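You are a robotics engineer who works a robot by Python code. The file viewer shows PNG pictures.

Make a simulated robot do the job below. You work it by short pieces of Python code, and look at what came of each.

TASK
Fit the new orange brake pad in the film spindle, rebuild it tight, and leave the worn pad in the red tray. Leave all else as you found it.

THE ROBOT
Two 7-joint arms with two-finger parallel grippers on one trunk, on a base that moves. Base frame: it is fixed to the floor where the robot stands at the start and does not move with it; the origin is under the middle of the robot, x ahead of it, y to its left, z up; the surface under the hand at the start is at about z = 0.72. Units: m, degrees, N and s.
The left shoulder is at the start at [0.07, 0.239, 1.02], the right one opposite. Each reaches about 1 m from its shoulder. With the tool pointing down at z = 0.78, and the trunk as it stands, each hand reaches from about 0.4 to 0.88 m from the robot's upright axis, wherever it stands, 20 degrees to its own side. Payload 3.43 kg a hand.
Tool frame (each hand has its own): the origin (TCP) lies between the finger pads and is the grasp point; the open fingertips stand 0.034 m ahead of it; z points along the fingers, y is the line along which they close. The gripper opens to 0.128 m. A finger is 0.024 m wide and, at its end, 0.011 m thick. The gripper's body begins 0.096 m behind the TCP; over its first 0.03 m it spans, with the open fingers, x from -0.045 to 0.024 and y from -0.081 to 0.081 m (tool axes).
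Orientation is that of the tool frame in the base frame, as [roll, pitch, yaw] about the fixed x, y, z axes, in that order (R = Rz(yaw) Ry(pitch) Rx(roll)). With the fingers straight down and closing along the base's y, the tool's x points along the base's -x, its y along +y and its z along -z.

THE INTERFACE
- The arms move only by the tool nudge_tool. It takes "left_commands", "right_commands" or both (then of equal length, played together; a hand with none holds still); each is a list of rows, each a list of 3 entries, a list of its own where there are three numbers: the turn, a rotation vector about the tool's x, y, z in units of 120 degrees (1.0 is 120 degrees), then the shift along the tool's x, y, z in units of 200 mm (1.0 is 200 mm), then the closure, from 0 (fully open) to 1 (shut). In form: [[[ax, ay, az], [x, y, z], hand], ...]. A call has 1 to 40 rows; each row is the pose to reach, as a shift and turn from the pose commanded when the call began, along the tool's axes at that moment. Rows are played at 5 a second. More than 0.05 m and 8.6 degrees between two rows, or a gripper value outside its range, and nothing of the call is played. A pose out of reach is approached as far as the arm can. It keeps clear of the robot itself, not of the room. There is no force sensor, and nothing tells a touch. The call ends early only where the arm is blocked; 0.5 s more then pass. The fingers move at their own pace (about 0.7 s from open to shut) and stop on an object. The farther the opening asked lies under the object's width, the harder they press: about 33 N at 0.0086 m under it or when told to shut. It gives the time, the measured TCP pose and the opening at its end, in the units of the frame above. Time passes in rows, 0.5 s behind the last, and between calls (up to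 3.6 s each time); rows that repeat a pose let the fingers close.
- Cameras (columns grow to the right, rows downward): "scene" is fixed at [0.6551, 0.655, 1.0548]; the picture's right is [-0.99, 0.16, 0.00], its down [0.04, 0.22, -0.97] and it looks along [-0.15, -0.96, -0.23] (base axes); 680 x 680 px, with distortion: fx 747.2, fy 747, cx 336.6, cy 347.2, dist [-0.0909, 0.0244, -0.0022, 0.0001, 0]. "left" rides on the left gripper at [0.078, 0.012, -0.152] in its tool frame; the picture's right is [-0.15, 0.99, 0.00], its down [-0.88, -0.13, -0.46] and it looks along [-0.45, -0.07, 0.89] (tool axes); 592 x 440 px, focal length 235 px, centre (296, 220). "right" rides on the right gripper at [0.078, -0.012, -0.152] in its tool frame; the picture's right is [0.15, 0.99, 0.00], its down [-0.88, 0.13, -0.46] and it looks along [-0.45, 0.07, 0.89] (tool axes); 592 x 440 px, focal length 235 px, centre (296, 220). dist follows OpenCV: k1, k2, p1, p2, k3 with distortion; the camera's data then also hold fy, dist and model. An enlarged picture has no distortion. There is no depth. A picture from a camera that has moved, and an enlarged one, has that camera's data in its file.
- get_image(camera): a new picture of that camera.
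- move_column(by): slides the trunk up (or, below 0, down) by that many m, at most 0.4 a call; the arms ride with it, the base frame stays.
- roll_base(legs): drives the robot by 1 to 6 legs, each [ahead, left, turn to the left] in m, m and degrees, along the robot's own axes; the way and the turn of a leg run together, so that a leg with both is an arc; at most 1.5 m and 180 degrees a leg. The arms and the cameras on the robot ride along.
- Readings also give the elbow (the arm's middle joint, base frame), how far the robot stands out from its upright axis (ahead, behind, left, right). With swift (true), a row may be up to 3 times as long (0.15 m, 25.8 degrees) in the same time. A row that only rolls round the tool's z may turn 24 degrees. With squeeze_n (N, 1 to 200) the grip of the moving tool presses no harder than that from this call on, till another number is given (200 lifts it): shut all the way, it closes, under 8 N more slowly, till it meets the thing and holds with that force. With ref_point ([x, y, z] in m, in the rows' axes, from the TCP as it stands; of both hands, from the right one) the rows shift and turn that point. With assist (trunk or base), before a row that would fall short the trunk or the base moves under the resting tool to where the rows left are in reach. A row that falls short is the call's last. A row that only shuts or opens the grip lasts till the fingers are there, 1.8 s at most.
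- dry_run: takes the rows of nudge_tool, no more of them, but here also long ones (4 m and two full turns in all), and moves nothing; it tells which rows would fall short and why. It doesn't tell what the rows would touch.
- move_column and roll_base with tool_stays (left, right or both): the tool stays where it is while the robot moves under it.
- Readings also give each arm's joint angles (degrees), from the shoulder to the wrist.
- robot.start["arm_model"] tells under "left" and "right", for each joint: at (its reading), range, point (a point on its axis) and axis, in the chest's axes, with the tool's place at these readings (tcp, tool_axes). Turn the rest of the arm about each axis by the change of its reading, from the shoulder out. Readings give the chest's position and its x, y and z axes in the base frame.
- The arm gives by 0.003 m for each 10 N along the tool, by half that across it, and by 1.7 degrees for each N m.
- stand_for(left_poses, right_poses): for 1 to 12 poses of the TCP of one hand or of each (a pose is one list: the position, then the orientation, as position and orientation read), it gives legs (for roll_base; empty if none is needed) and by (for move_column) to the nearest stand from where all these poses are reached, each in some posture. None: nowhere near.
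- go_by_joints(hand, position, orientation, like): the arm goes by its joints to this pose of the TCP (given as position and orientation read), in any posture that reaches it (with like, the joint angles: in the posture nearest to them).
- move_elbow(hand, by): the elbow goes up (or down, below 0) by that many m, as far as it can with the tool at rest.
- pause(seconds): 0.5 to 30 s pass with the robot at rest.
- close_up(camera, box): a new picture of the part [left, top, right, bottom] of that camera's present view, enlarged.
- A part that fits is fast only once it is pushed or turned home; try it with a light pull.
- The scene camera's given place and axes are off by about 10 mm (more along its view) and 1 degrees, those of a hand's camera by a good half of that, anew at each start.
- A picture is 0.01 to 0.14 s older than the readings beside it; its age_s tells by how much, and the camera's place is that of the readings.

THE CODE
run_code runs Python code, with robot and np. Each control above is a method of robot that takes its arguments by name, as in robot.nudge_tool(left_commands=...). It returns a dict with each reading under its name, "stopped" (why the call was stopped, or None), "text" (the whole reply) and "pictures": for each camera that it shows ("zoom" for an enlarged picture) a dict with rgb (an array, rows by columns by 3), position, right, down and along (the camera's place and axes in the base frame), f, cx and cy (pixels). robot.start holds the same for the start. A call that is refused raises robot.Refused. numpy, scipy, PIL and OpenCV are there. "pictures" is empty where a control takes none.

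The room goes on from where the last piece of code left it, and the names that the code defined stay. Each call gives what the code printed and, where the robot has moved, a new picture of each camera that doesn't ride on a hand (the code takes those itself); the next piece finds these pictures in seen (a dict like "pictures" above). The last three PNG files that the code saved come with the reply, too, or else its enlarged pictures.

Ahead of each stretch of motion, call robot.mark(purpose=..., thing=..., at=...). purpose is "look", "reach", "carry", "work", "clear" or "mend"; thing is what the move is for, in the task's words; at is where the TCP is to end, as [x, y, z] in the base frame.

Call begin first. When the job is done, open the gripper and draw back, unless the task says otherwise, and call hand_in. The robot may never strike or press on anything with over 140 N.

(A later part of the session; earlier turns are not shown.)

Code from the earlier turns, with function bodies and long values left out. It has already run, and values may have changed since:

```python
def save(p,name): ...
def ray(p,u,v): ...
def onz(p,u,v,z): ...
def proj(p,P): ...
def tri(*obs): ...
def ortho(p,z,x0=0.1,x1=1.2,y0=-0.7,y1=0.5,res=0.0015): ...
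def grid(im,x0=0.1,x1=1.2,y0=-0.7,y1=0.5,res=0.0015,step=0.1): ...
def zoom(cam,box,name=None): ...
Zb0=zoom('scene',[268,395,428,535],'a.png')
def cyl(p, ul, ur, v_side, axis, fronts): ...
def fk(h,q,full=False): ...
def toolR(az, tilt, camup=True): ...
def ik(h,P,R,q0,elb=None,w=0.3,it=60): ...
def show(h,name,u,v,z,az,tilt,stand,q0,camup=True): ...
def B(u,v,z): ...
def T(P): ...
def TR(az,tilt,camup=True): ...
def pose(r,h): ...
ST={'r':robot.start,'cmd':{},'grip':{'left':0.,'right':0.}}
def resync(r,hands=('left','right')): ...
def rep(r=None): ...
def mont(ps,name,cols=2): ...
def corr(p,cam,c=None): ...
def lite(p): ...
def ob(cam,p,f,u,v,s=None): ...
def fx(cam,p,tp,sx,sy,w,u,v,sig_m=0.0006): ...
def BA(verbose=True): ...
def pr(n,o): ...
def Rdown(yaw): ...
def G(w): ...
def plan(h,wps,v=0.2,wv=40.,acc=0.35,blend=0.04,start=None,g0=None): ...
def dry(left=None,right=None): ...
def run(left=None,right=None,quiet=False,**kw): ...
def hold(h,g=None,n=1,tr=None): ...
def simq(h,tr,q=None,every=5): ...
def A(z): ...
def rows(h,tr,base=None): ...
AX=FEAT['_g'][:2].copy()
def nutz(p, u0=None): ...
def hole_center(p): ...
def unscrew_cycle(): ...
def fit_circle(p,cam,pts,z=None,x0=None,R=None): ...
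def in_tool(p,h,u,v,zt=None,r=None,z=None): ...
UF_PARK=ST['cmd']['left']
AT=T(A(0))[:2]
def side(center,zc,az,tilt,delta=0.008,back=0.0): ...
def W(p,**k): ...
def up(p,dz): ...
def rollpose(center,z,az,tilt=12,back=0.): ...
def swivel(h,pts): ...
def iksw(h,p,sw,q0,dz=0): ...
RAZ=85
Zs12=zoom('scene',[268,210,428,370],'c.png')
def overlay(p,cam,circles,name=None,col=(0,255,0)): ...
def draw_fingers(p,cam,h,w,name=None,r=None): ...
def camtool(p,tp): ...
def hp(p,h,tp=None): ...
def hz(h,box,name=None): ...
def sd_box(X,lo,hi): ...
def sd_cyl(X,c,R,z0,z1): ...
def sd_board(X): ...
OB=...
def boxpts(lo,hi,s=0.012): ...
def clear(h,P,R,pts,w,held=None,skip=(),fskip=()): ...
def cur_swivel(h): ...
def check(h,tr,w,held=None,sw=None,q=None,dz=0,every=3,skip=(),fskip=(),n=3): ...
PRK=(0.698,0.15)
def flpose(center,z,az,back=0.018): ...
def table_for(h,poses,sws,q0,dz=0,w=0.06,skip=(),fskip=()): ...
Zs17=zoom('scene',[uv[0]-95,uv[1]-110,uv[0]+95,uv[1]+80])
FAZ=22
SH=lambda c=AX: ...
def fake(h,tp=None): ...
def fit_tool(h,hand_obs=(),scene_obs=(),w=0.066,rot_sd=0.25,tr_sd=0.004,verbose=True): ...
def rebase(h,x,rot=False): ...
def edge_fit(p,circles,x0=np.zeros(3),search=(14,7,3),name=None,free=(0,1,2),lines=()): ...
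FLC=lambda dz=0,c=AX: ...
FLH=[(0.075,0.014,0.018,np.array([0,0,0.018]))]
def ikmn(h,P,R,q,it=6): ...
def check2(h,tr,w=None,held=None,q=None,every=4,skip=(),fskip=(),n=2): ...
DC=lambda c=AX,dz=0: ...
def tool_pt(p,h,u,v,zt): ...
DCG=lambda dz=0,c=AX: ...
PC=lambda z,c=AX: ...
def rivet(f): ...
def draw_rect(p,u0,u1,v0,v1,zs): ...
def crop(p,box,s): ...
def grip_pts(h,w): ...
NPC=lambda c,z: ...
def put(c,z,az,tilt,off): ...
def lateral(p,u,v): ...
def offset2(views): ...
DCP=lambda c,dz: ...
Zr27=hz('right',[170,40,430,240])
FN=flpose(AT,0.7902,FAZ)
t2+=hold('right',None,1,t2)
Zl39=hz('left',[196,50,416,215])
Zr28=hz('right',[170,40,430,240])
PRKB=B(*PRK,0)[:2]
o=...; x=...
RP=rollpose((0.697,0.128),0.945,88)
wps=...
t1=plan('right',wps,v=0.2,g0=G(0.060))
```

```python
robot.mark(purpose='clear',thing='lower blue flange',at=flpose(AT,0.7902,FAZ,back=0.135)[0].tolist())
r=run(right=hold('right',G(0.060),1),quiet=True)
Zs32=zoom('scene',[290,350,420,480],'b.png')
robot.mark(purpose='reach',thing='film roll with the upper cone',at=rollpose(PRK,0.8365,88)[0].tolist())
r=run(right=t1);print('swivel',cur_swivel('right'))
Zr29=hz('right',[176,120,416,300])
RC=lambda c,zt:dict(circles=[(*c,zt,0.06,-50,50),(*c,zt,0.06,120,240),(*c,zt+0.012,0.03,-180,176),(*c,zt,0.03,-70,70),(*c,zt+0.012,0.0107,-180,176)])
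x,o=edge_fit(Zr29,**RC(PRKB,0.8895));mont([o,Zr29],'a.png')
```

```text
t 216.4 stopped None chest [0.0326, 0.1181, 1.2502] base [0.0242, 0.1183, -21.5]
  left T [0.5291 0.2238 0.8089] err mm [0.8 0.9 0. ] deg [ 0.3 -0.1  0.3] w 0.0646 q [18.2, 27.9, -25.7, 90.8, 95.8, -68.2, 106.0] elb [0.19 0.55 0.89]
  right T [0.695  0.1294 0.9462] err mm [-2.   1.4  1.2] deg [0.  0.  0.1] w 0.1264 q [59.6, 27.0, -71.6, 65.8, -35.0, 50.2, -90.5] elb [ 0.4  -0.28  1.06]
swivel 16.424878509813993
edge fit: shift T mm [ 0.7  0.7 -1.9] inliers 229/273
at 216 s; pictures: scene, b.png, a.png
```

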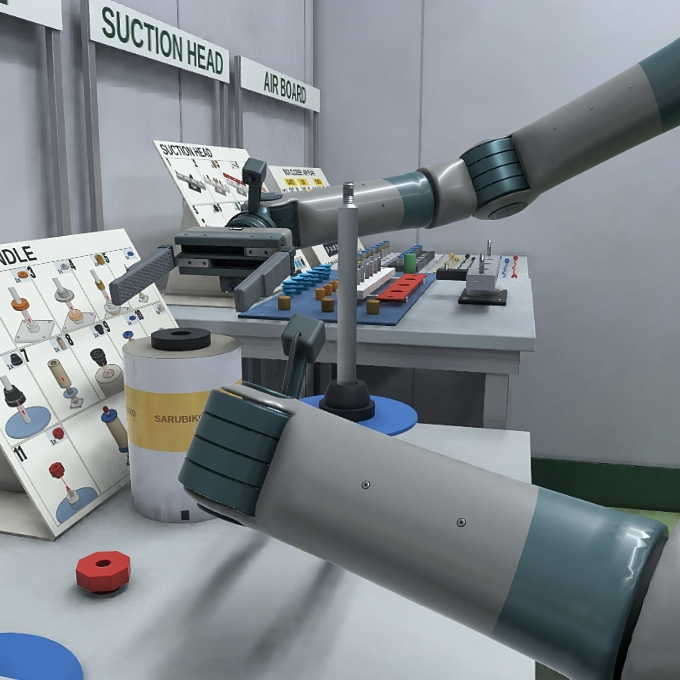

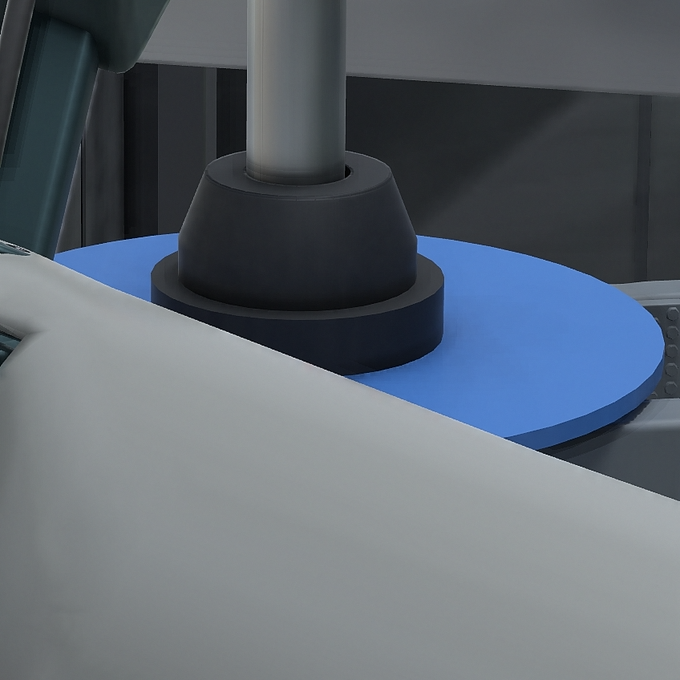

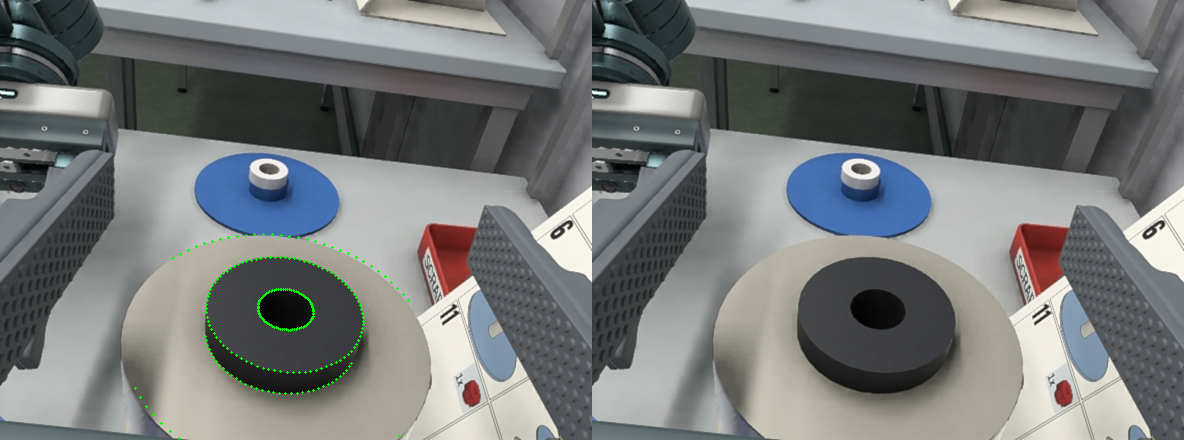

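```python
RO=lambda c,zt:dict(circles=[(*c,zt,0.06,55,305)])
x,o=edge_fit(Zr29,**RO(PRKB,0.8895),x0=x)
rebase('right',np.r_[-x,0,0,0])
t1=plan('right',[W(rollpose((0.698,0.143),0.912,88))],v=0.06,acc=0.15)
r=run(right=t1)
Zr30=hz('right',[156,130,436,338])
x,o2=edge_fit(Zr30,**RO(PRKB,0.8895));mont([o,o2],'a.png')
Zs33=zoom('scene',[95,270,275,400],'b.png')
```

```text
edge fit: shift T mm [ 0.1 -0.8 -1.5] inliers 62/63
t 218.0 stopped None chest [0.0327, 0.1181, 1.2502] base [0.0242, 0.1183, -21.5]
  left T [0.5291 0.2238 0.8088] err mm [ 0.8  0.9 -0.1] deg [ 0.3 -0.1  0.2] w 0.0646 q [18.2, 27.9, -25.7, 90.8, 95.9, -68.2, 106.0] elb [0.19 0.55 0.89]
  right T [0.699  0.1438 0.9124] err mm [1.  0.8 0.4] deg [0.  0.  0.1] w 0.1264 q [57.4, 23.5, -70.9, 60.3, -35.3, 51.6, -94.2] elb [ 0.4  -0.25  1.04]
edge fit: shift T mm [-1.7 -0.1 -0.1] inliers 61/63
at 218 s; pictures: scene, a.png, b.png
```

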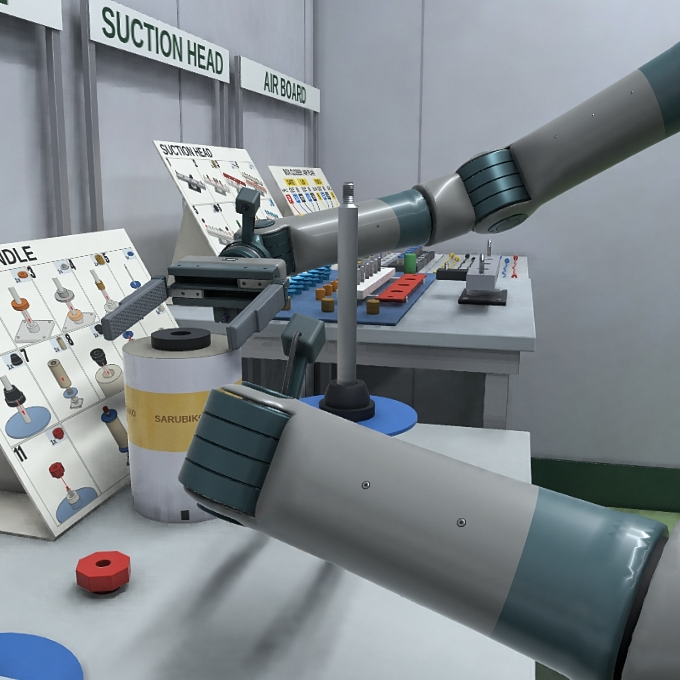

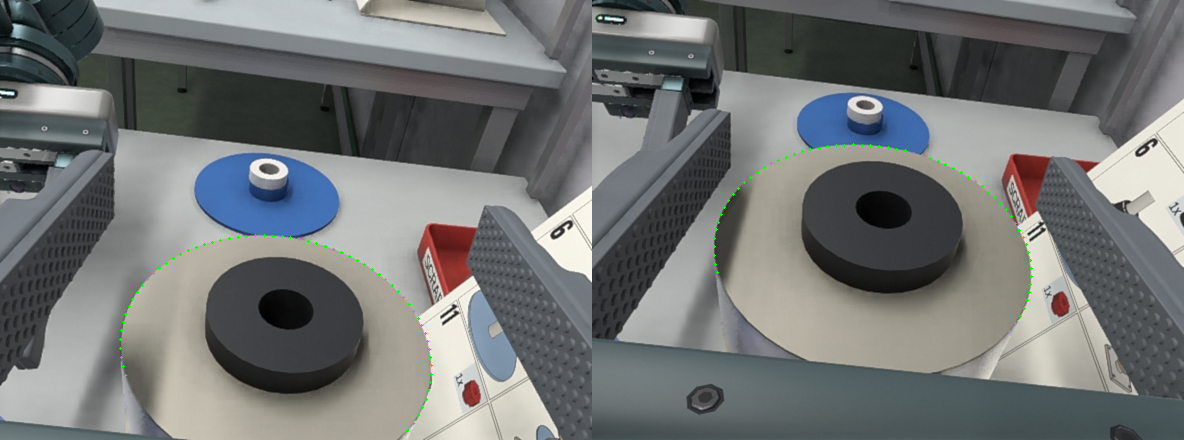

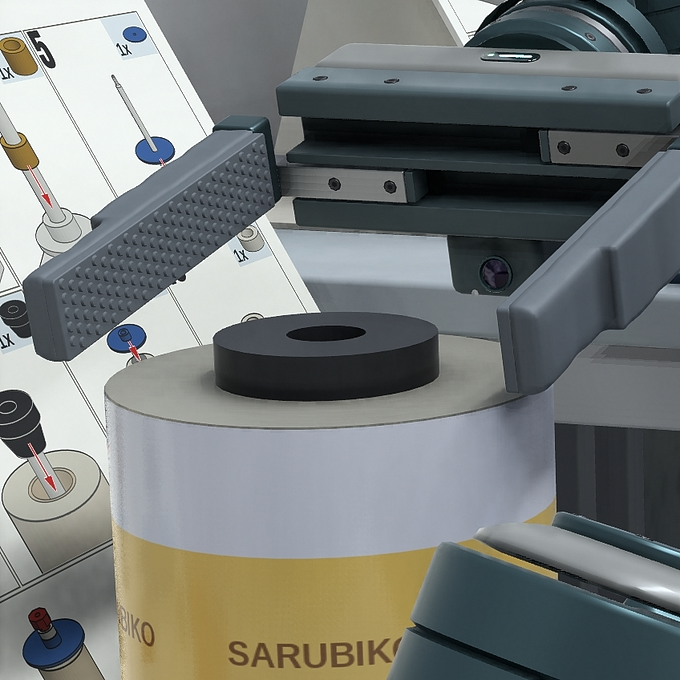

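```python
rebase('right',np.r_[-x*0.8,0,0,0])
RG=rollpose(PRK,0.8365,88)
t1=plan('right',[W(rollpose((0.698,0.147),0.895,88),v=0.03,b=0.005),W(RG,v=0.06)],v=0.06,acc=0.15)
r=run(right=t1)
Zr31=hz('right',[170,0,450,208]);Zr31b=hz('right',[170,100,450,308])
x,o=edge_fit(Zr31b,[(*PRKB,0.8895,0.06,-130,130)])
if not r['stopped'] and np.linalg.norm(x)<0.004:
    r=run(right=hold('right',1.0,1))
Zr32=hz('right',[170,100,450,308]);x,o2=edge_fit(Zr32,[(*PRKB,0.8895,0.06,-130,130)])
xc,o3=edge_fit(Zr32,[(*PRKB,0.9015,0.03,-180,176),(*PRKB,0.8895,0.03,-70,70),(*PRKB,0.9015,0.0107,-180,176)])
mont([o,o2,o3],'a.png')
P,R=ST['cmd']['right'];ROLL_IN=R.T@(np.r_[PRKB,0.7195]+x-P);CONE_IN=R.T@(np.r_[PRKB,0.7195]+xc-P);print(ROLL_IN,CONE_IN)
```

```text
t 221.1 stopped None chest [0.0327, 0.1183, 1.2502] base [0.0242, 0.1183, -21.5]
  left T [0.5289 0.2236 0.8088] err mm [ 0.6  0.7 -0.1] deg [ 0.3 -0.1  0.2] w 0.0646 q [18.2, 27.9, -25.7, 90.8, 95.9, -68.2, 106.0] elb [0.19 0.55 0.89]
  right T [0.6965 0.1519 0.8356] err mm [-1.5  1.9 -0.9] deg [0.  0.  0.1] w 0.1264 q [52.8, 17.0, -68.6, 46.6, -35.2, 57.2, -103.7] elb [ 0.4  -0.2   1.01]
edge fit: shift T mm [ 1.1 -0.5  1.5] inliers 65/66
t 222.1 stopped None chest [0.0323, 0.1187, 1.2505] base [0.0242, 0.1183, -21.5]
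  left T [0.5291 0.2236 0.8087] err mm [ 0.8  0.7 -0.2] deg [ 0.2 -0.1  0.3] w 0.0646 q [18.2, 28.0, -25.6, 90.8, 95.9, -68.2, 106.0] elb [0.19 0.55 0.89]
  right T [0.6969 0.1515 0.8353] err mm [-1.1  1.5 -1.2] deg [-0.1  0.1 -0. ] w 0.1194 q [52.8, 17.1, -68.6, 46.8, -35.2, 57.1, -103.6] elb [ 0.4  -0.21  1.01]
edge fit: shift T mm [ 0.3 -0.3  1.8] inliers 65/66
edge fit: shift T mm [0.8 0.3 2. ] inliers 207/216
[-0.1127  0.0003  0.0236] [-0.1124  0.0008  0.0242]
at 222 s; pictures: scene, a.png
```

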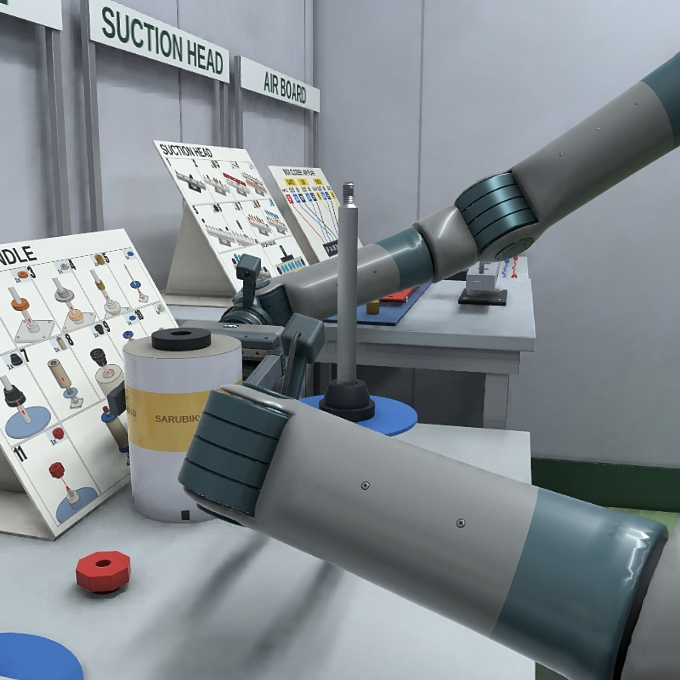

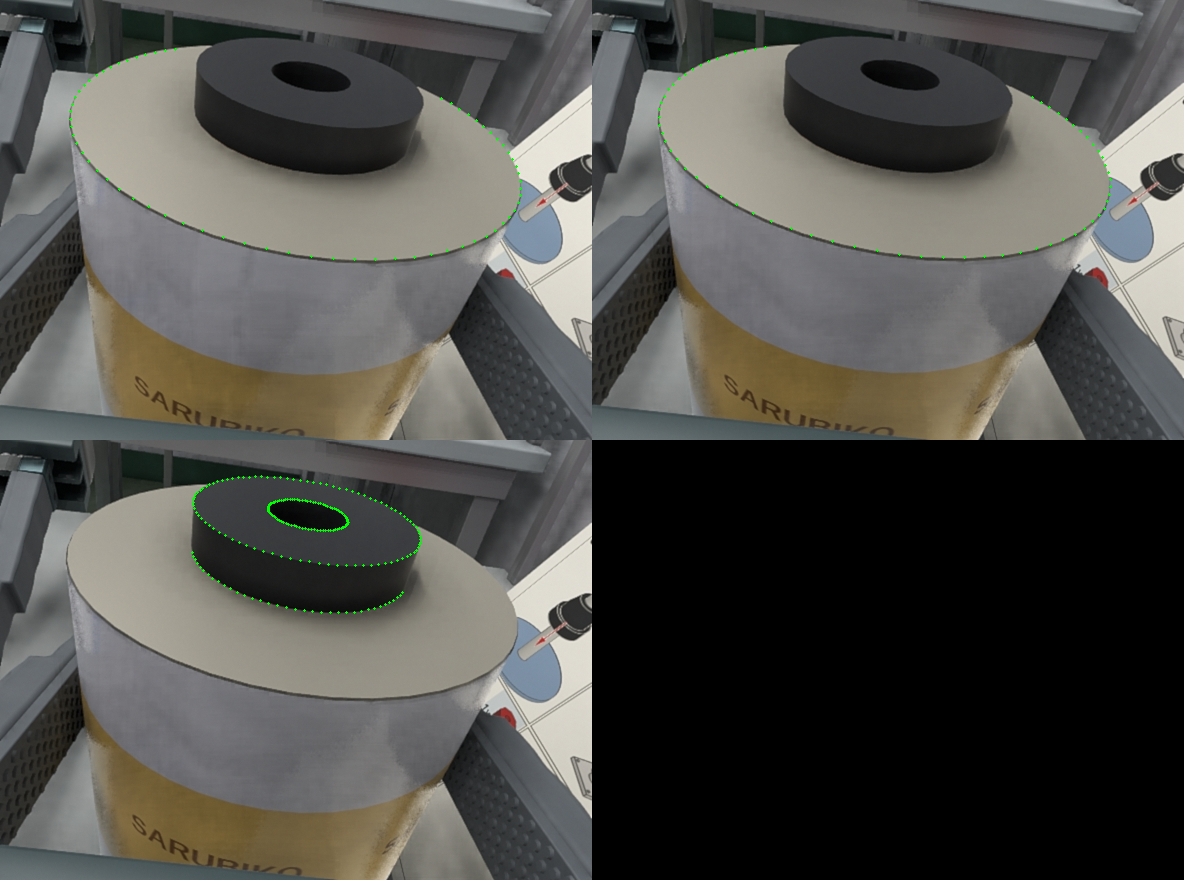

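```python
OB.pop('roll')
RIN=(ROLL_IN+CONE_IN)/2
ROLLH=[(0.06,0,0.182,RIN)]
robot.mark(purpose='carry',thing='film roll with the upper cone onto the shaft',at=put(AX,0.823,RAZ,12,RIN)[0].tolist())
t1=plan('right',[W(up(RG,0.06),v=0.1,b=0.02),W(up(RG,0.385),b=0.04),W(put(AX,1.095,RAZ,12,RIN),b=0.018),W(put(AX,1.06,RAZ,12,RIN),v=0.08)],v=0.18,acc=0.25)
print(len(t1));q=check2('right',t1,0.12,ROLLH,every=4);dry(right=t1)
r=run(right=t1);print('swivel',cur_swivel('right'))
Zs34=zoom('scene',[268,60,428,220])
RS=lambda zb:dict(circles=[(*AX,zb,0.06,-80,80)],lines=[(*AX,0.06,zb+0.003,zb+0.04),(*AX,0.06,zb+0.04,zb+0.09)])
x,o=edge_fit(corr(Zs34,'scene'),**RS(1.06),name='b.png')
```

```text
21
 0 [0.698 0.15  0.841]   53   17  -68   45  -35   58 -104  sw 22 [ 0.4  -0.2   1.01] held/table 0.007 held/board 0.021
 4 [0.698 0.15  0.927]   58   23  -70   61  -36   51  -92  sw 19 [ 0.41 -0.25  1.05] held/lflange 0.037 finger/lhand 0.060
 8 [0.698 0.15  1.064]   69   29  -73   74  -37   46  -77  sw 15 [ 0.42 -0.29  1.12] finger/shaft 0.069 body/shaft 0.070
12 [0.695 0.149 1.202]   81   31  -74   79  -36   46  -64  sw 13 [ 0.44 -0.3   1.2 ] held/shaft 0.104 body/shaft 0.157
16 [0.573 0.103 1.213]   83   48  -79  109  -41   31  -52  sw  7 [ 0.37 -0.41  1.22] held/shaft 0.045 finger/shaft 0.146
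20 [0.537 0.089 1.175]   80   52  -81  116  -43   26  -54  sw  5 [ 0.34 -0.43  1.21] held/shaft 0.050 finger/shaft 0.117
 worst: held/table 0.007 held/board 0.021 body/lflange 0.025 finger/lflange 0.026 held/lflange 0.037 held/plate 0.041
every row is in reach
t 227.6 stopped None chest [0.0319, 0.1178, 1.2474] base [0.0242, 0.1183, -21.5]
  left T [0.5297 0.2232 0.809 ] err mm [1.4 0.3 0.1] deg [ 0.3 -0.   0.2] w 0.0646 q [18.3, 28.1, -25.6, 91.2, 95.8, -68.2, 106.4] elb [0.19 0.55 0.89]
  right T [0.5352 0.0877 1.173 ] err mm [-1.9 -1.6 -2.1] deg [0.  0.1 0.2] w 0.1194 q [82.2, 52.8, -83.4, 117.7, -41.0, 24.3, -54.9] elb [ 0.34 -0.43  1.21]
swivel 3.741408035480072
edge fit: shift T mm [-2.9 -1.  -1.1] inliers 83/97
at 228 s; pictures: scene, b.png
```

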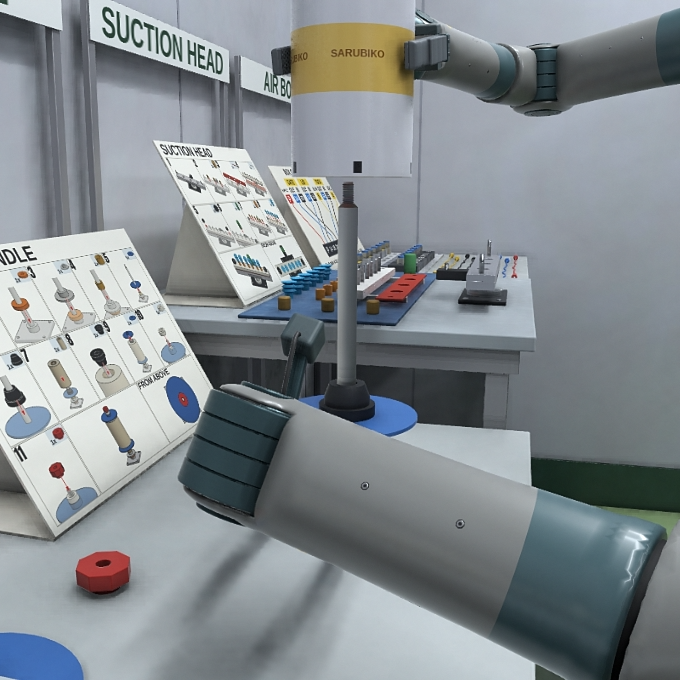

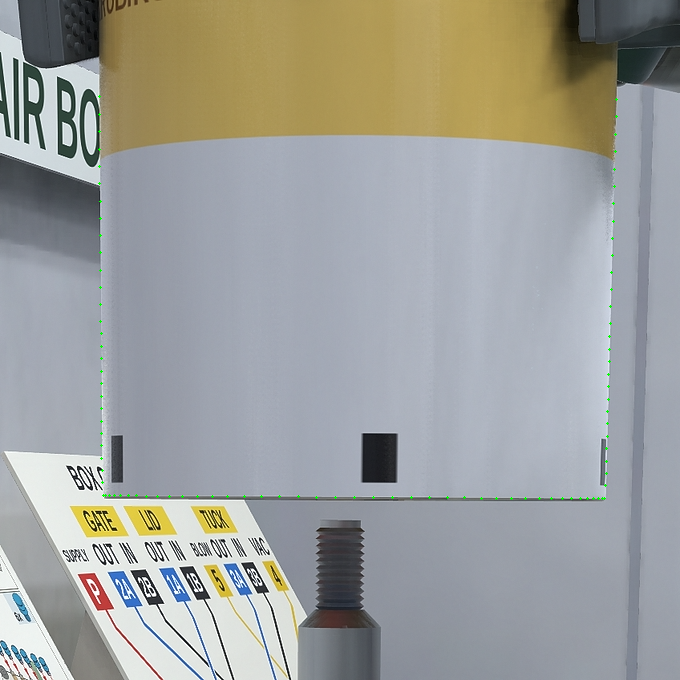

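```python
rebase('right',np.r_[B(-0.0027,-0.0012,-0.0012),0,0,0])
t1=plan('right',[W(put(AX,0.915,RAZ,12,RIN))],v=0.1,acc=0.2)
r=run(right=t1)
Zs35=zoom('scene',[258,125,438,305])
RS2=lambda zb:dict(circles=[(*AX,zb+0.17,0.06,-80,80)],lines=[(*AX,0.06,zb+0.145,zb+0.168),(*AX,0.06,zb+0.03,zb+0.075),(*AX,0.06,zb+0.075,zb+0.095),(*AX,0.03,zb+0.175,zb+0.181)])
x,o=edge_fit(corr(Zs35,'scene'),**RS2(0.915))
print('reference on the shaft');x0,o0=edge_fit(corr(Zs12,'scene'),**RS2(0.823));mont([o,o0],'b.png')
Zr33=hz('right',[170,100,450,308]);xc,o3=edge_fit(Zr33,[(*AX,0.915+0.182,0.03,-180,176),(*AX,0.915+0.17,0.03,-70,70),(*AX,0.915+0.182,0.0107,-180,176)])
Zl40=hz('left',[176,0,376,150]);xl,o4=edge_fit(Zl40,[(*AX,0.915,0.06,-60,60)],free=(0,1));mont([o3,o4],'a.png')
```

```text
t 230.1 stopped None chest [0.033, 0.1166, 1.2515] base [0.0242, 0.1183, -21.5]
  left T [0.5297 0.2233 0.8089] err mm [1.4 0.4 0. ] deg [ 0.3 -0.   0.2] w 0.0646 q [18.2, 27.9, -25.7, 90.7, 95.9, -68.2, 105.9] elb [0.19 0.55 0.89]
  right T [0.539  0.0903 1.0323] err mm [2.  1.  2.2] deg [0.  0.1 0.2] w 0.1194 q [62.1, 49.7, -79.3, 111.2, -41.3, 24.8, -72.7] elb [ 0.33 -0.42  1.12]
edge fit: shift T mm [1.  1.1 1.1] inliers 129/153
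reference on the shaft
edge fit: shift T mm [-0.7  2.7  0.8] inliers 131/153
edge fit: shift T mm [ 0.3  0.5 -0. ] inliers 213/216
edge fit: shift T mm [-14.1  -4.9   0. ] inliers 8/31
at 230 s; pictures: scene, b.png, a.png
```

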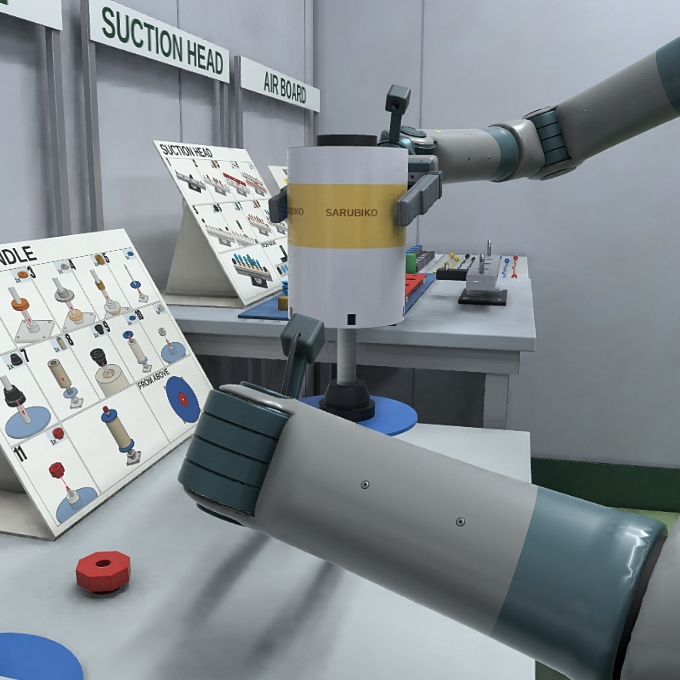

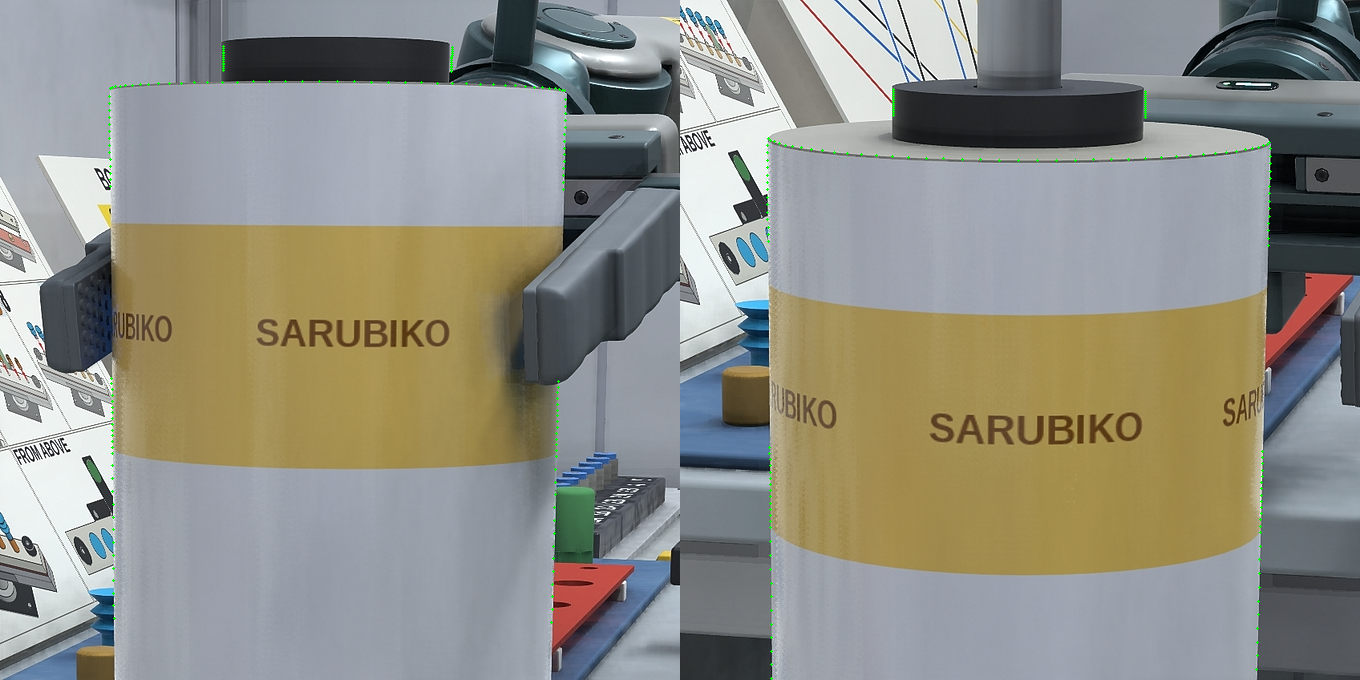

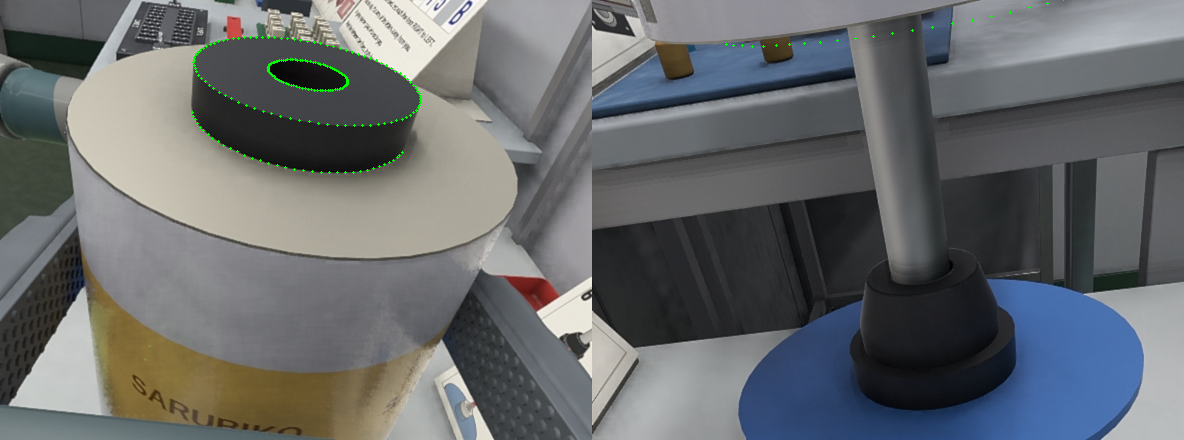

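```python
rebase('right',np.r_[B(0.0011,0,0.0008),0,0,0])
t1=plan('right',[W(put(AX,0.848,RAZ,12,RIN))],v=0.035,acc=0.12)
r=run(right=t1)
Zs36=zoom('scene',[258,150,438,330])
x,o=edge_fit(corr(Zs36,'scene'),**RS2(0.848),name='b.png')
Zr34=hz('right',[170,40,450,248]);xc,o3=edge_fit(Zr34,[(*AX,0.848+0.182,0.03,-130,130),(*AX,0.848+0.17,0.03,-70,70)])
Zl41=hz('left',[176,40,396,205]);mont([o3,Zl41],'a.png')
```

```text
t 233.1 stopped None chest [0.033, 0.1166, 1.2515] base [0.0242, 0.1183, -21.5]
  left T [0.5298 0.2232 0.809 ] err mm [1.5 0.3 0.1] deg [ 0.3 -0.   0.2] w 0.0646 q [18.2, 27.9, -25.7, 90.7, 95.9, -68.2, 105.9] elb [0.19 0.55 0.89]
  right T [0.5369 0.0902 0.964 ] err mm [-0.2  0.9  0.9] deg [0.  0.1 0.1] w 0.1194 q [52.9, 47.4, -75.9, 106.3, -41.1, 27.0, -80.8] elb [ 0.31 -0.41  1.07]
edge fit: shift T mm [-2.4  2.2  1.3] inliers 105/153
edge fit: shift T mm [0.6 0.2 0. ] inliers 99/102
at 233 s; pictures: scene, b.png, a.png
```

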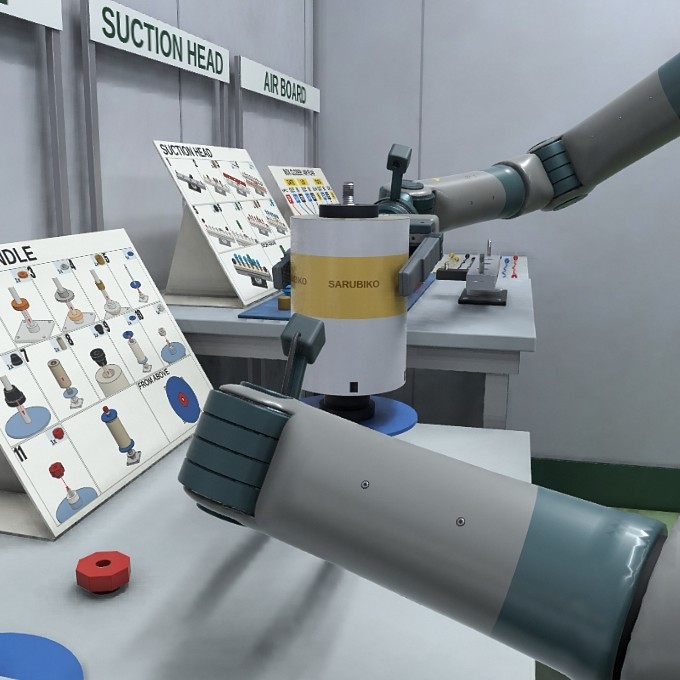

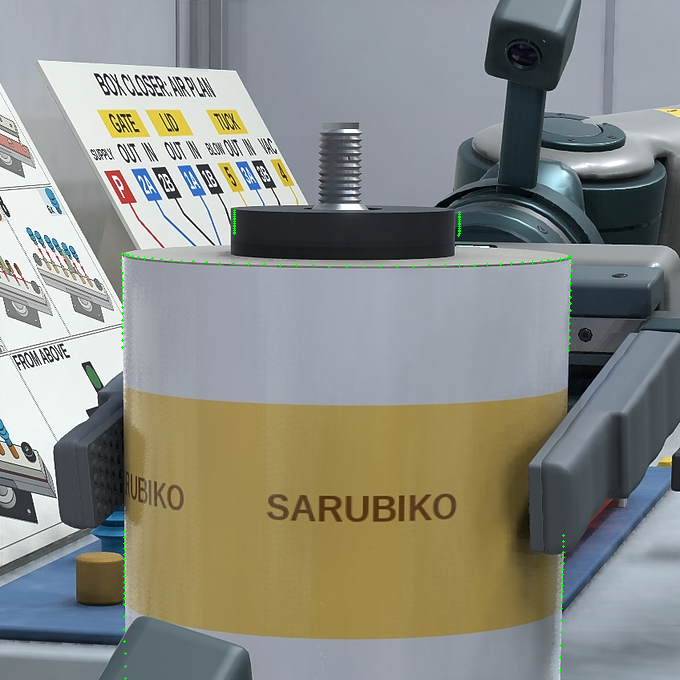

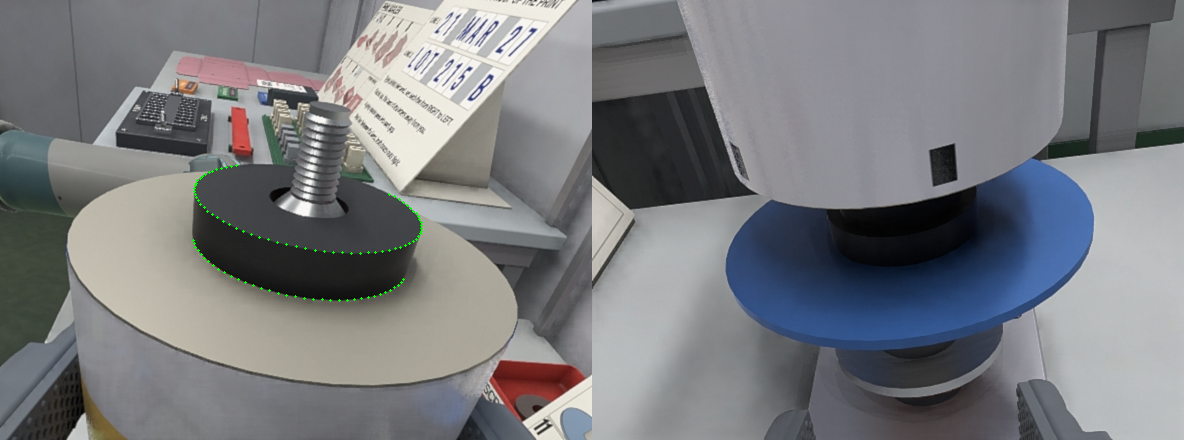

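```python
rebase('right',np.r_[B(-0.001,0,0),0,0,0])
RN=put(AX,0.8213,RAZ,12,RIN)
t1=plan('right',[W(RN)],v=0.025,acc=0.1);t1+=hold('right',None,1,t1)
check2('right',t1,0.12,None,every=0,fskip=('shaft',))
r=run(right=t1)
Zs37=zoom('scene',[268,210,428,370])
x,o=edge_fit(corr(Zs37,'scene'),**RS2(0.823));mont([o,Zs12],'b.png')
Zl42=hz('left',[176,40,396,205],'a.png')
```

```text
worst: fore/itemsR2 0.039 upper/itemsR2 0.060 fore/itemsR 0.078 body/shaft 0.079 finger/lcone 0.079 finger/lhand 0.080
t 234.7 stopped None chest [0.0325, 0.117, 1.2516] base [0.0242, 0.1183, -21.5]
  left T [0.5295 0.2234 0.8092] err mm [1.2 0.5 0.3] deg [ 0.3 -0.1  0.3] w 0.0646 q [18.2, 27.9, -25.7, 90.7, 95.9, -68.2, 105.9] elb [0.19 0.55 0.9 ]
  right T [0.539  0.0906 0.9387] err mm [1.9 1.3 2.3] deg [ 0.   0.2 -0. ] w 0.1194 q [49.6, 46.0, -74.3, 103.3, -40.7, 28.7, -84.2] elb [ 0.3  -0.4   1.05]
edge fit: shift T mm [-0.6  3.8  1.1] inliers 120/153
at 235 s; pictures: scene, b.png, a.png
```

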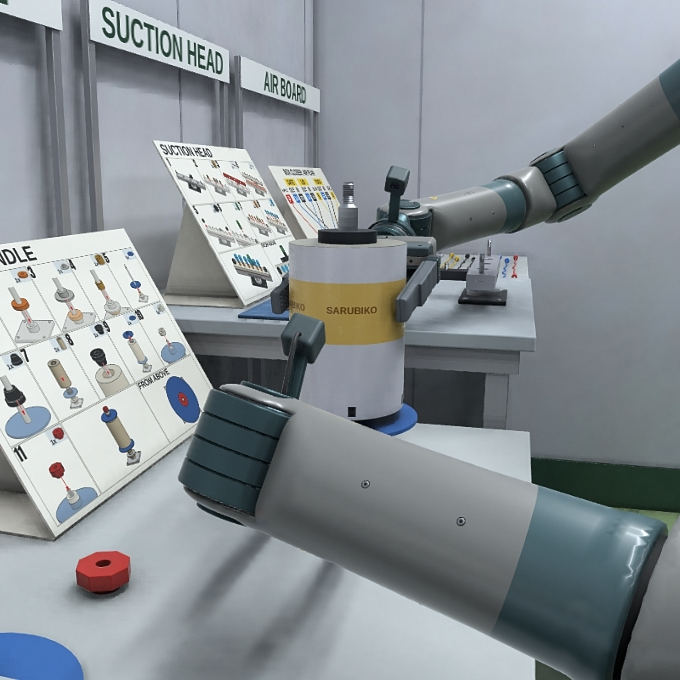

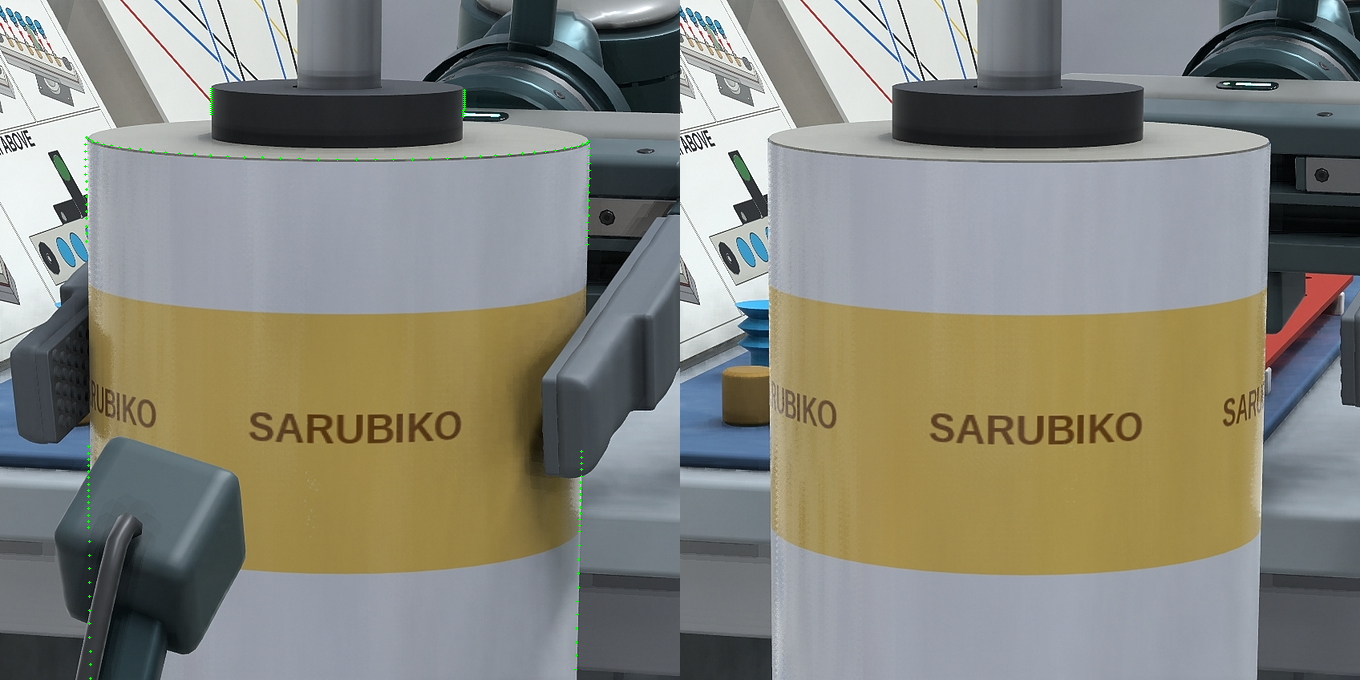

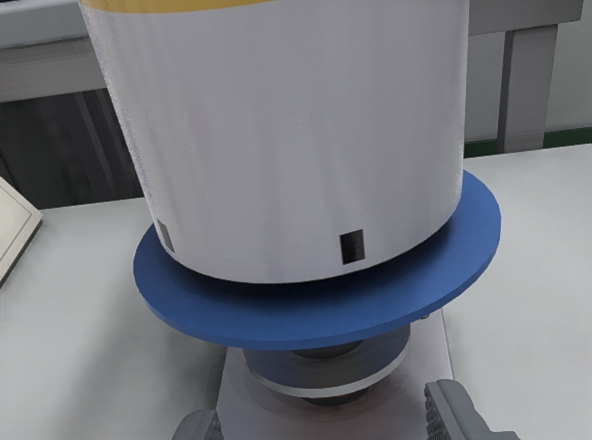

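```python
OB['roll']=lambda X:np.minimum(sd_cyl(X,AT,0.06,0.823,0.993),sd_cyl(X,AT,0.03,0.99,1.005));OB.pop('lhand')
RW=rollpose((0.505,-0.095),1.02,80)
robot.mark(purpose='clear',thing='film roll',at=RW[0].tolist())
r=run(right=hold('right',0.0,1),quiet=True);print(r['right_grip_width'])
t1=plan('right',[W(rollpose(AT,0.955,RAZ,back=0.09),v=0.09,b=0.02),W(RW)],v=0.16,acc=0.25)
check2('right',t1,0.128,None,every=0);dry(right=t1);r=run(right=t1)
UFP=UF_PARK[0];RD=UF_PARK[1]
t1=plan('left',[W(side((0.55,0.30),0.88,-92,35),b=0.05),dict(P=UFP+[0,0,0.13],R=RD,b=0.05),dict(P=UFP+[0,0,0.045],v=0.1)],v=0.2,acc=0.3)
q=check2('left',t1,None,every=2);dry(left=t1)
t2=plan('left',[dict(P=UFP,b=0.001),dict(P=UFP+[0,0,0.11],b=0.07),dict(P=B(0.64,0.36,1.115),b=0.10),dict(P=A(1.125),b=0.01),dict(P=A(1.045))],start=t1[-1][:2])
q=check2('left',t2,0.04,q=q,every=3,fskip=('uflange','shaft'));dry(left=t1+t2)
```

```text
0.1281
 worst: finger/roll 0.003 body/roll 0.033 fore/itemsR2 0.039 finger/shaft 0.053 wrist/itemsR2 0.058 upper/itemsR2 0.062
every row is in reach
t 239.3 stopped None chest [0.0309, 0.117, 1.2504] base [0.0242, 0.1183, -21.5]
  left T [0.5294 0.2227 0.8094] err mm [ 1.1 -0.2  0.5] deg [ 0.3 -0.1  0.2] w 0.0646 q [18.3, 27.9, -25.7, 90.6, 95.9, -68.3, 106.0] elb [0.19 0.55 0.89]
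  right T [ 0.5057 -0.0931  1.0204] err mm [0.7 1.9 0.4] deg [-0.  -0.1  0. ] w 0.1281 q [43.3, 70.4, -61.0, 111.6, -27.2, 39.5, -90.1] elb [ 0.19 -0.51  1.13]
 0 [0.529 0.227 0.813]   19   28  -26   90   96  -69  106  sw 48 [0.19 0.55 0.9 ] finger/lflange 0.031 finger/roll 0.048
 2 [0.536 0.256 0.845]   23   32  -26   93   96  -73  111  sw 45 [0.21 0.58 0.92] fore/benchL 0.045 fore/itemsL 0.062
 4 [0.553 0.308 0.897]   31   37  -27   94   96  -82  115  sw 41 [0.25 0.61 0.97] fore/itemsL 0.042 upper/itemsL 0.059
 6 [0.59  0.36  0.904]   42   39  -33   87   90  -91  111  sw 38 [0.29 0.62 1.01] upper/itemsL 0.048 fore/itemsL 0.057
 8 [0.63  0.407 0.898]   50   38  -40   80   80  -96  104  sw 35 [0.33 0.61 1.05] upper/itemsL 0.066 fore/itemsL 0.080
10 [0.669 0.453 0.892]   58   36  -47   72   70  -98   96  sw 32 [0.36 0.6  1.08] upper/itemsL 0.094 fore/boardL 0.102
12 [0.699 0.488 0.865]   60   34  -53   65   60  -95   89  sw 28 [0.37 0.58 1.09] finger/uflange 0.081 finger/benchL 0.088
14 [0.7   0.49  0.824]   58   32  -54   61   59  -91   87  sw 27 [0.37 0.57 1.07] finger/uflange 0.042 finger/table 0.071
16 [0.7   0.49  0.803]   57   31  -55   59   58  -89   86  sw 27 [0.37 0.57 1.06] finger/uflange 0.022 finger/table 0.049
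 worst: finger/uflange 0.022 finger/lflange 0.031 fore/itemsL 0.042 fore/benchL 0.045 finger/roll 0.048 upper/itemsL 0.048
every row is in reach
 0 [0.7   0.49  0.796]   57   31  -55   58   58  -88   86  sw 27 [0.37 0.57 1.06] finger/table 0.042 body/benchL 0.073
 3 [0.7   0.49  0.813]   58   32  -55   60   59  -90   87  sw 27 [0.37 0.57 1.07] finger/table 0.060 body/benchL 0.083
 6 [0.686 0.46  0.924]   63   34  -53   73   62 -103   96  sw 29 [0.38 0.59 1.1 ] upper/itemsL 0.122 finger/benchL 0.128
 9 [0.662 0.407 1.026]   69   33  -50   83   67 -114  107  sw 33 [0.4  0.58 1.14] upper/itemsL 0.158 upper/cam 0.164
12 [0.629 0.329 1.105]   80   30  -60   90   81 -115  122  sw 25 [0.42 0.56 1.2 ] upper/cam 0.199 finger/roll 0.201
15 [0.587 0.221 1.12 ]   83   21  -63   95   85 -115  138  sw 23 [0.45 0.5  1.22] finger/roll 0.116 body/shaft 0.193
18 [0.546 0.111 1.124]   84    9  -65   95   86 -115  150  sw 23 [0.47 0.41 1.22] finger/roll 0.085 body/shaft 0.166
21 [0.538 0.089 1.052]   78    8  -69   96   80 -110  151  sw 22 [0.47 0.4  1.18] finger/roll 0.013 body/shaft 0.094
22 [0.538 0.089 1.045]   78    8  -69   96   79 -110  151  sw 22 [0.47 0.4  1.17] finger/roll 0.006 body/shaft 0.087
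 worst: finger/roll 0.006 finger/table 0.021 body/benchL 0.064 finger/benchL 0.087 body/shaft 0.087 upper/itemsL 0.091
every row is in reach
at 239 s; pictures: scene
```

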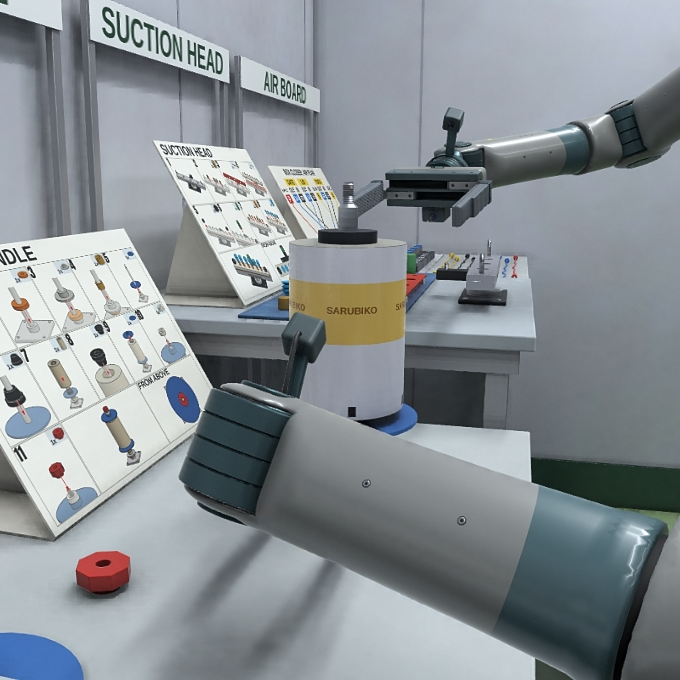

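```python
robot.mark(purpose='reach',thing='upper blue flange with the white spacer',at=UFP.tolist())
r=run(left=t1);print('swivel',cur_swivel('left'))
Zl43=hz('left',[196,110,396,260]);c=UFP[:2]
UC=lambda c,zb:dict(circles=[(*c,zb+0.004,0.02,-70,70),(*c,zb+0.018,0.02,-60,60),(*c,zb+0.004,0.075,-110,110)])
WS=lambda c,zb:dict(circles=[(*c,zb+0.030,0.019,-180,176),(*c,zb+0.030,0.0107,-180,176)])
x,o=edge_fit(Zl43,**UC(c,0.7195));xw,o2=edge_fit(Zl43,**WS(c,0.7195),x0=x);mont([o,o2],'a.png')
```

```text
t 243.4 stopped None chest [0.0309, 0.117, 1.2509] base [0.0242, 0.1183, -21.5]
  left T [0.7002 0.4898 0.8055] err mm [ 0.2 -0.2  2.8] deg [ 0.1 -0.   0.1] w 0.0646 q [56.8, 31.7, -53.2, 60.4, 57.3, -90.1, 86.6] elb [0.37 0.57 1.06]
  right T [ 0.5057 -0.0927  1.0205] err mm [0.7 2.3 0.5] deg [-0.1 -0.1 -0.1] w 0.1281 q [43.2, 70.5, -61.0, 111.7, -27.1, 39.4, -90.2] elb [ 0.19 -0.51  1.13]
swivel 28.2098205871975
edge fit: shift T mm [-1.1  2.1 -1.9] inliers 97/123
edge fit: shift T mm [-2.9  2.8 -2.5] inliers 178/180
at 243 s; pictures: scene, a.png
```

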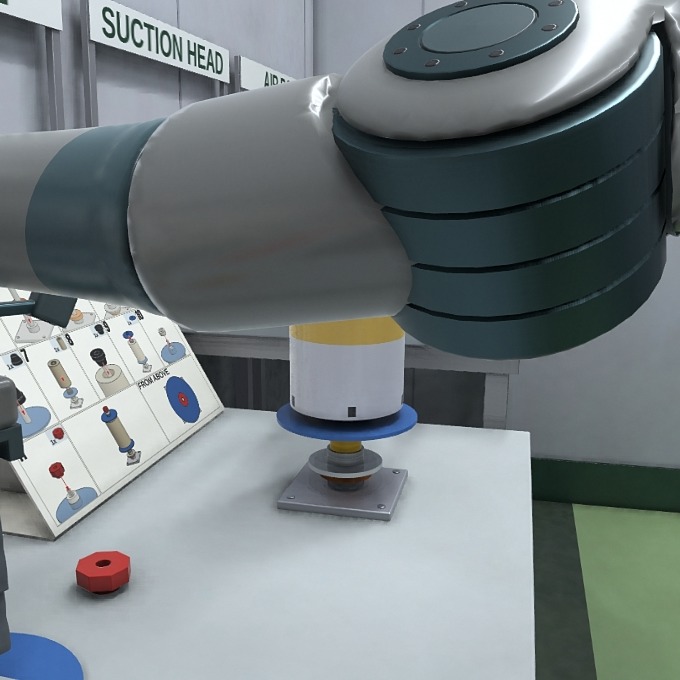

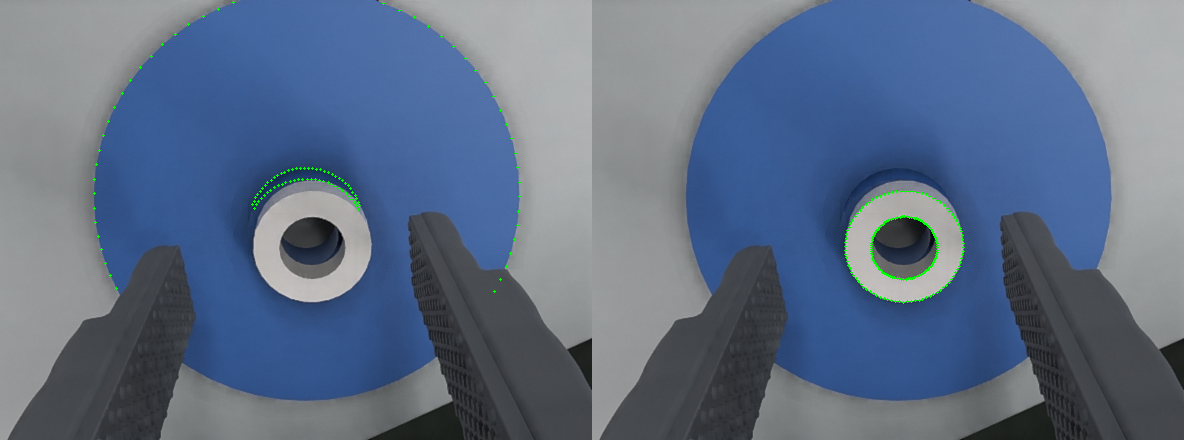

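```python
rebase('left',np.r_[-x,0,0,0])
UG=np.r_[c,0.7600]
t1=plan('left',[dict(P=UG,g=G(0.056))],v=0.06,acc=0.15);t1+=hold('left',None,1,t1)+hold('left',1.0,1,t1)
r=run(left=t1)
Zl44=hz('left',[176,70,416,250])
x,o=edge_fit(Zl44,**UC(c,0.7195));xw,o2=edge_fit(Zl44,[(*c,0.7495,0.019,-50,50),(*c,0.7495,0.019,130,230),(*c,0.7495,0.0107,-180,176)],x0=x);mont([o,o2],'a.png')
P,R=ST['cmd']['left'];UF_IN=R.T@(np.r_[c,0.7195]+x-P);WS_IN=R.T@(np.r_[c,0.7195]+xw-P);print(UF_IN,WS_IN)
Zs38=zoom('scene',[268,395,428,535]);mont([Zs38,Zb0],'b.png')
```

```text
t 245.9 stopped None chest [0.0312, 0.1157, 1.2504] base [0.0242, 0.1183, -21.5]
  left T [0.6995 0.4917 0.7601] err mm [-0.5  1.7  0.1] deg [0.1 0.1 0.1] w 0.0386 q [55.0, 30.2, -54.8, 55.3, 56.9, -84.8, 84.4] elb [0.37 0.56 1.05]
  right T [ 0.5056 -0.0929  1.0204] err mm [0.6 2.1 0.4] deg [-0.1 -0.1  0.2] w 0.1281 q [43.1, 70.4, -61.0, 111.7, -27.1, 39.5, -90.3] elb [ 0.19 -0.51  1.14]
edge fit: shift T mm [ 0.4 -0.1  0.1] inliers 108/123
edge fit: shift T mm [-1.2  0.8 -0.8] inliers 142/142
[-0.     -0.0004  0.0404] [-0.0003  0.0014  0.0413]
at 246 s; pictures: scene, a.png, b.png
```

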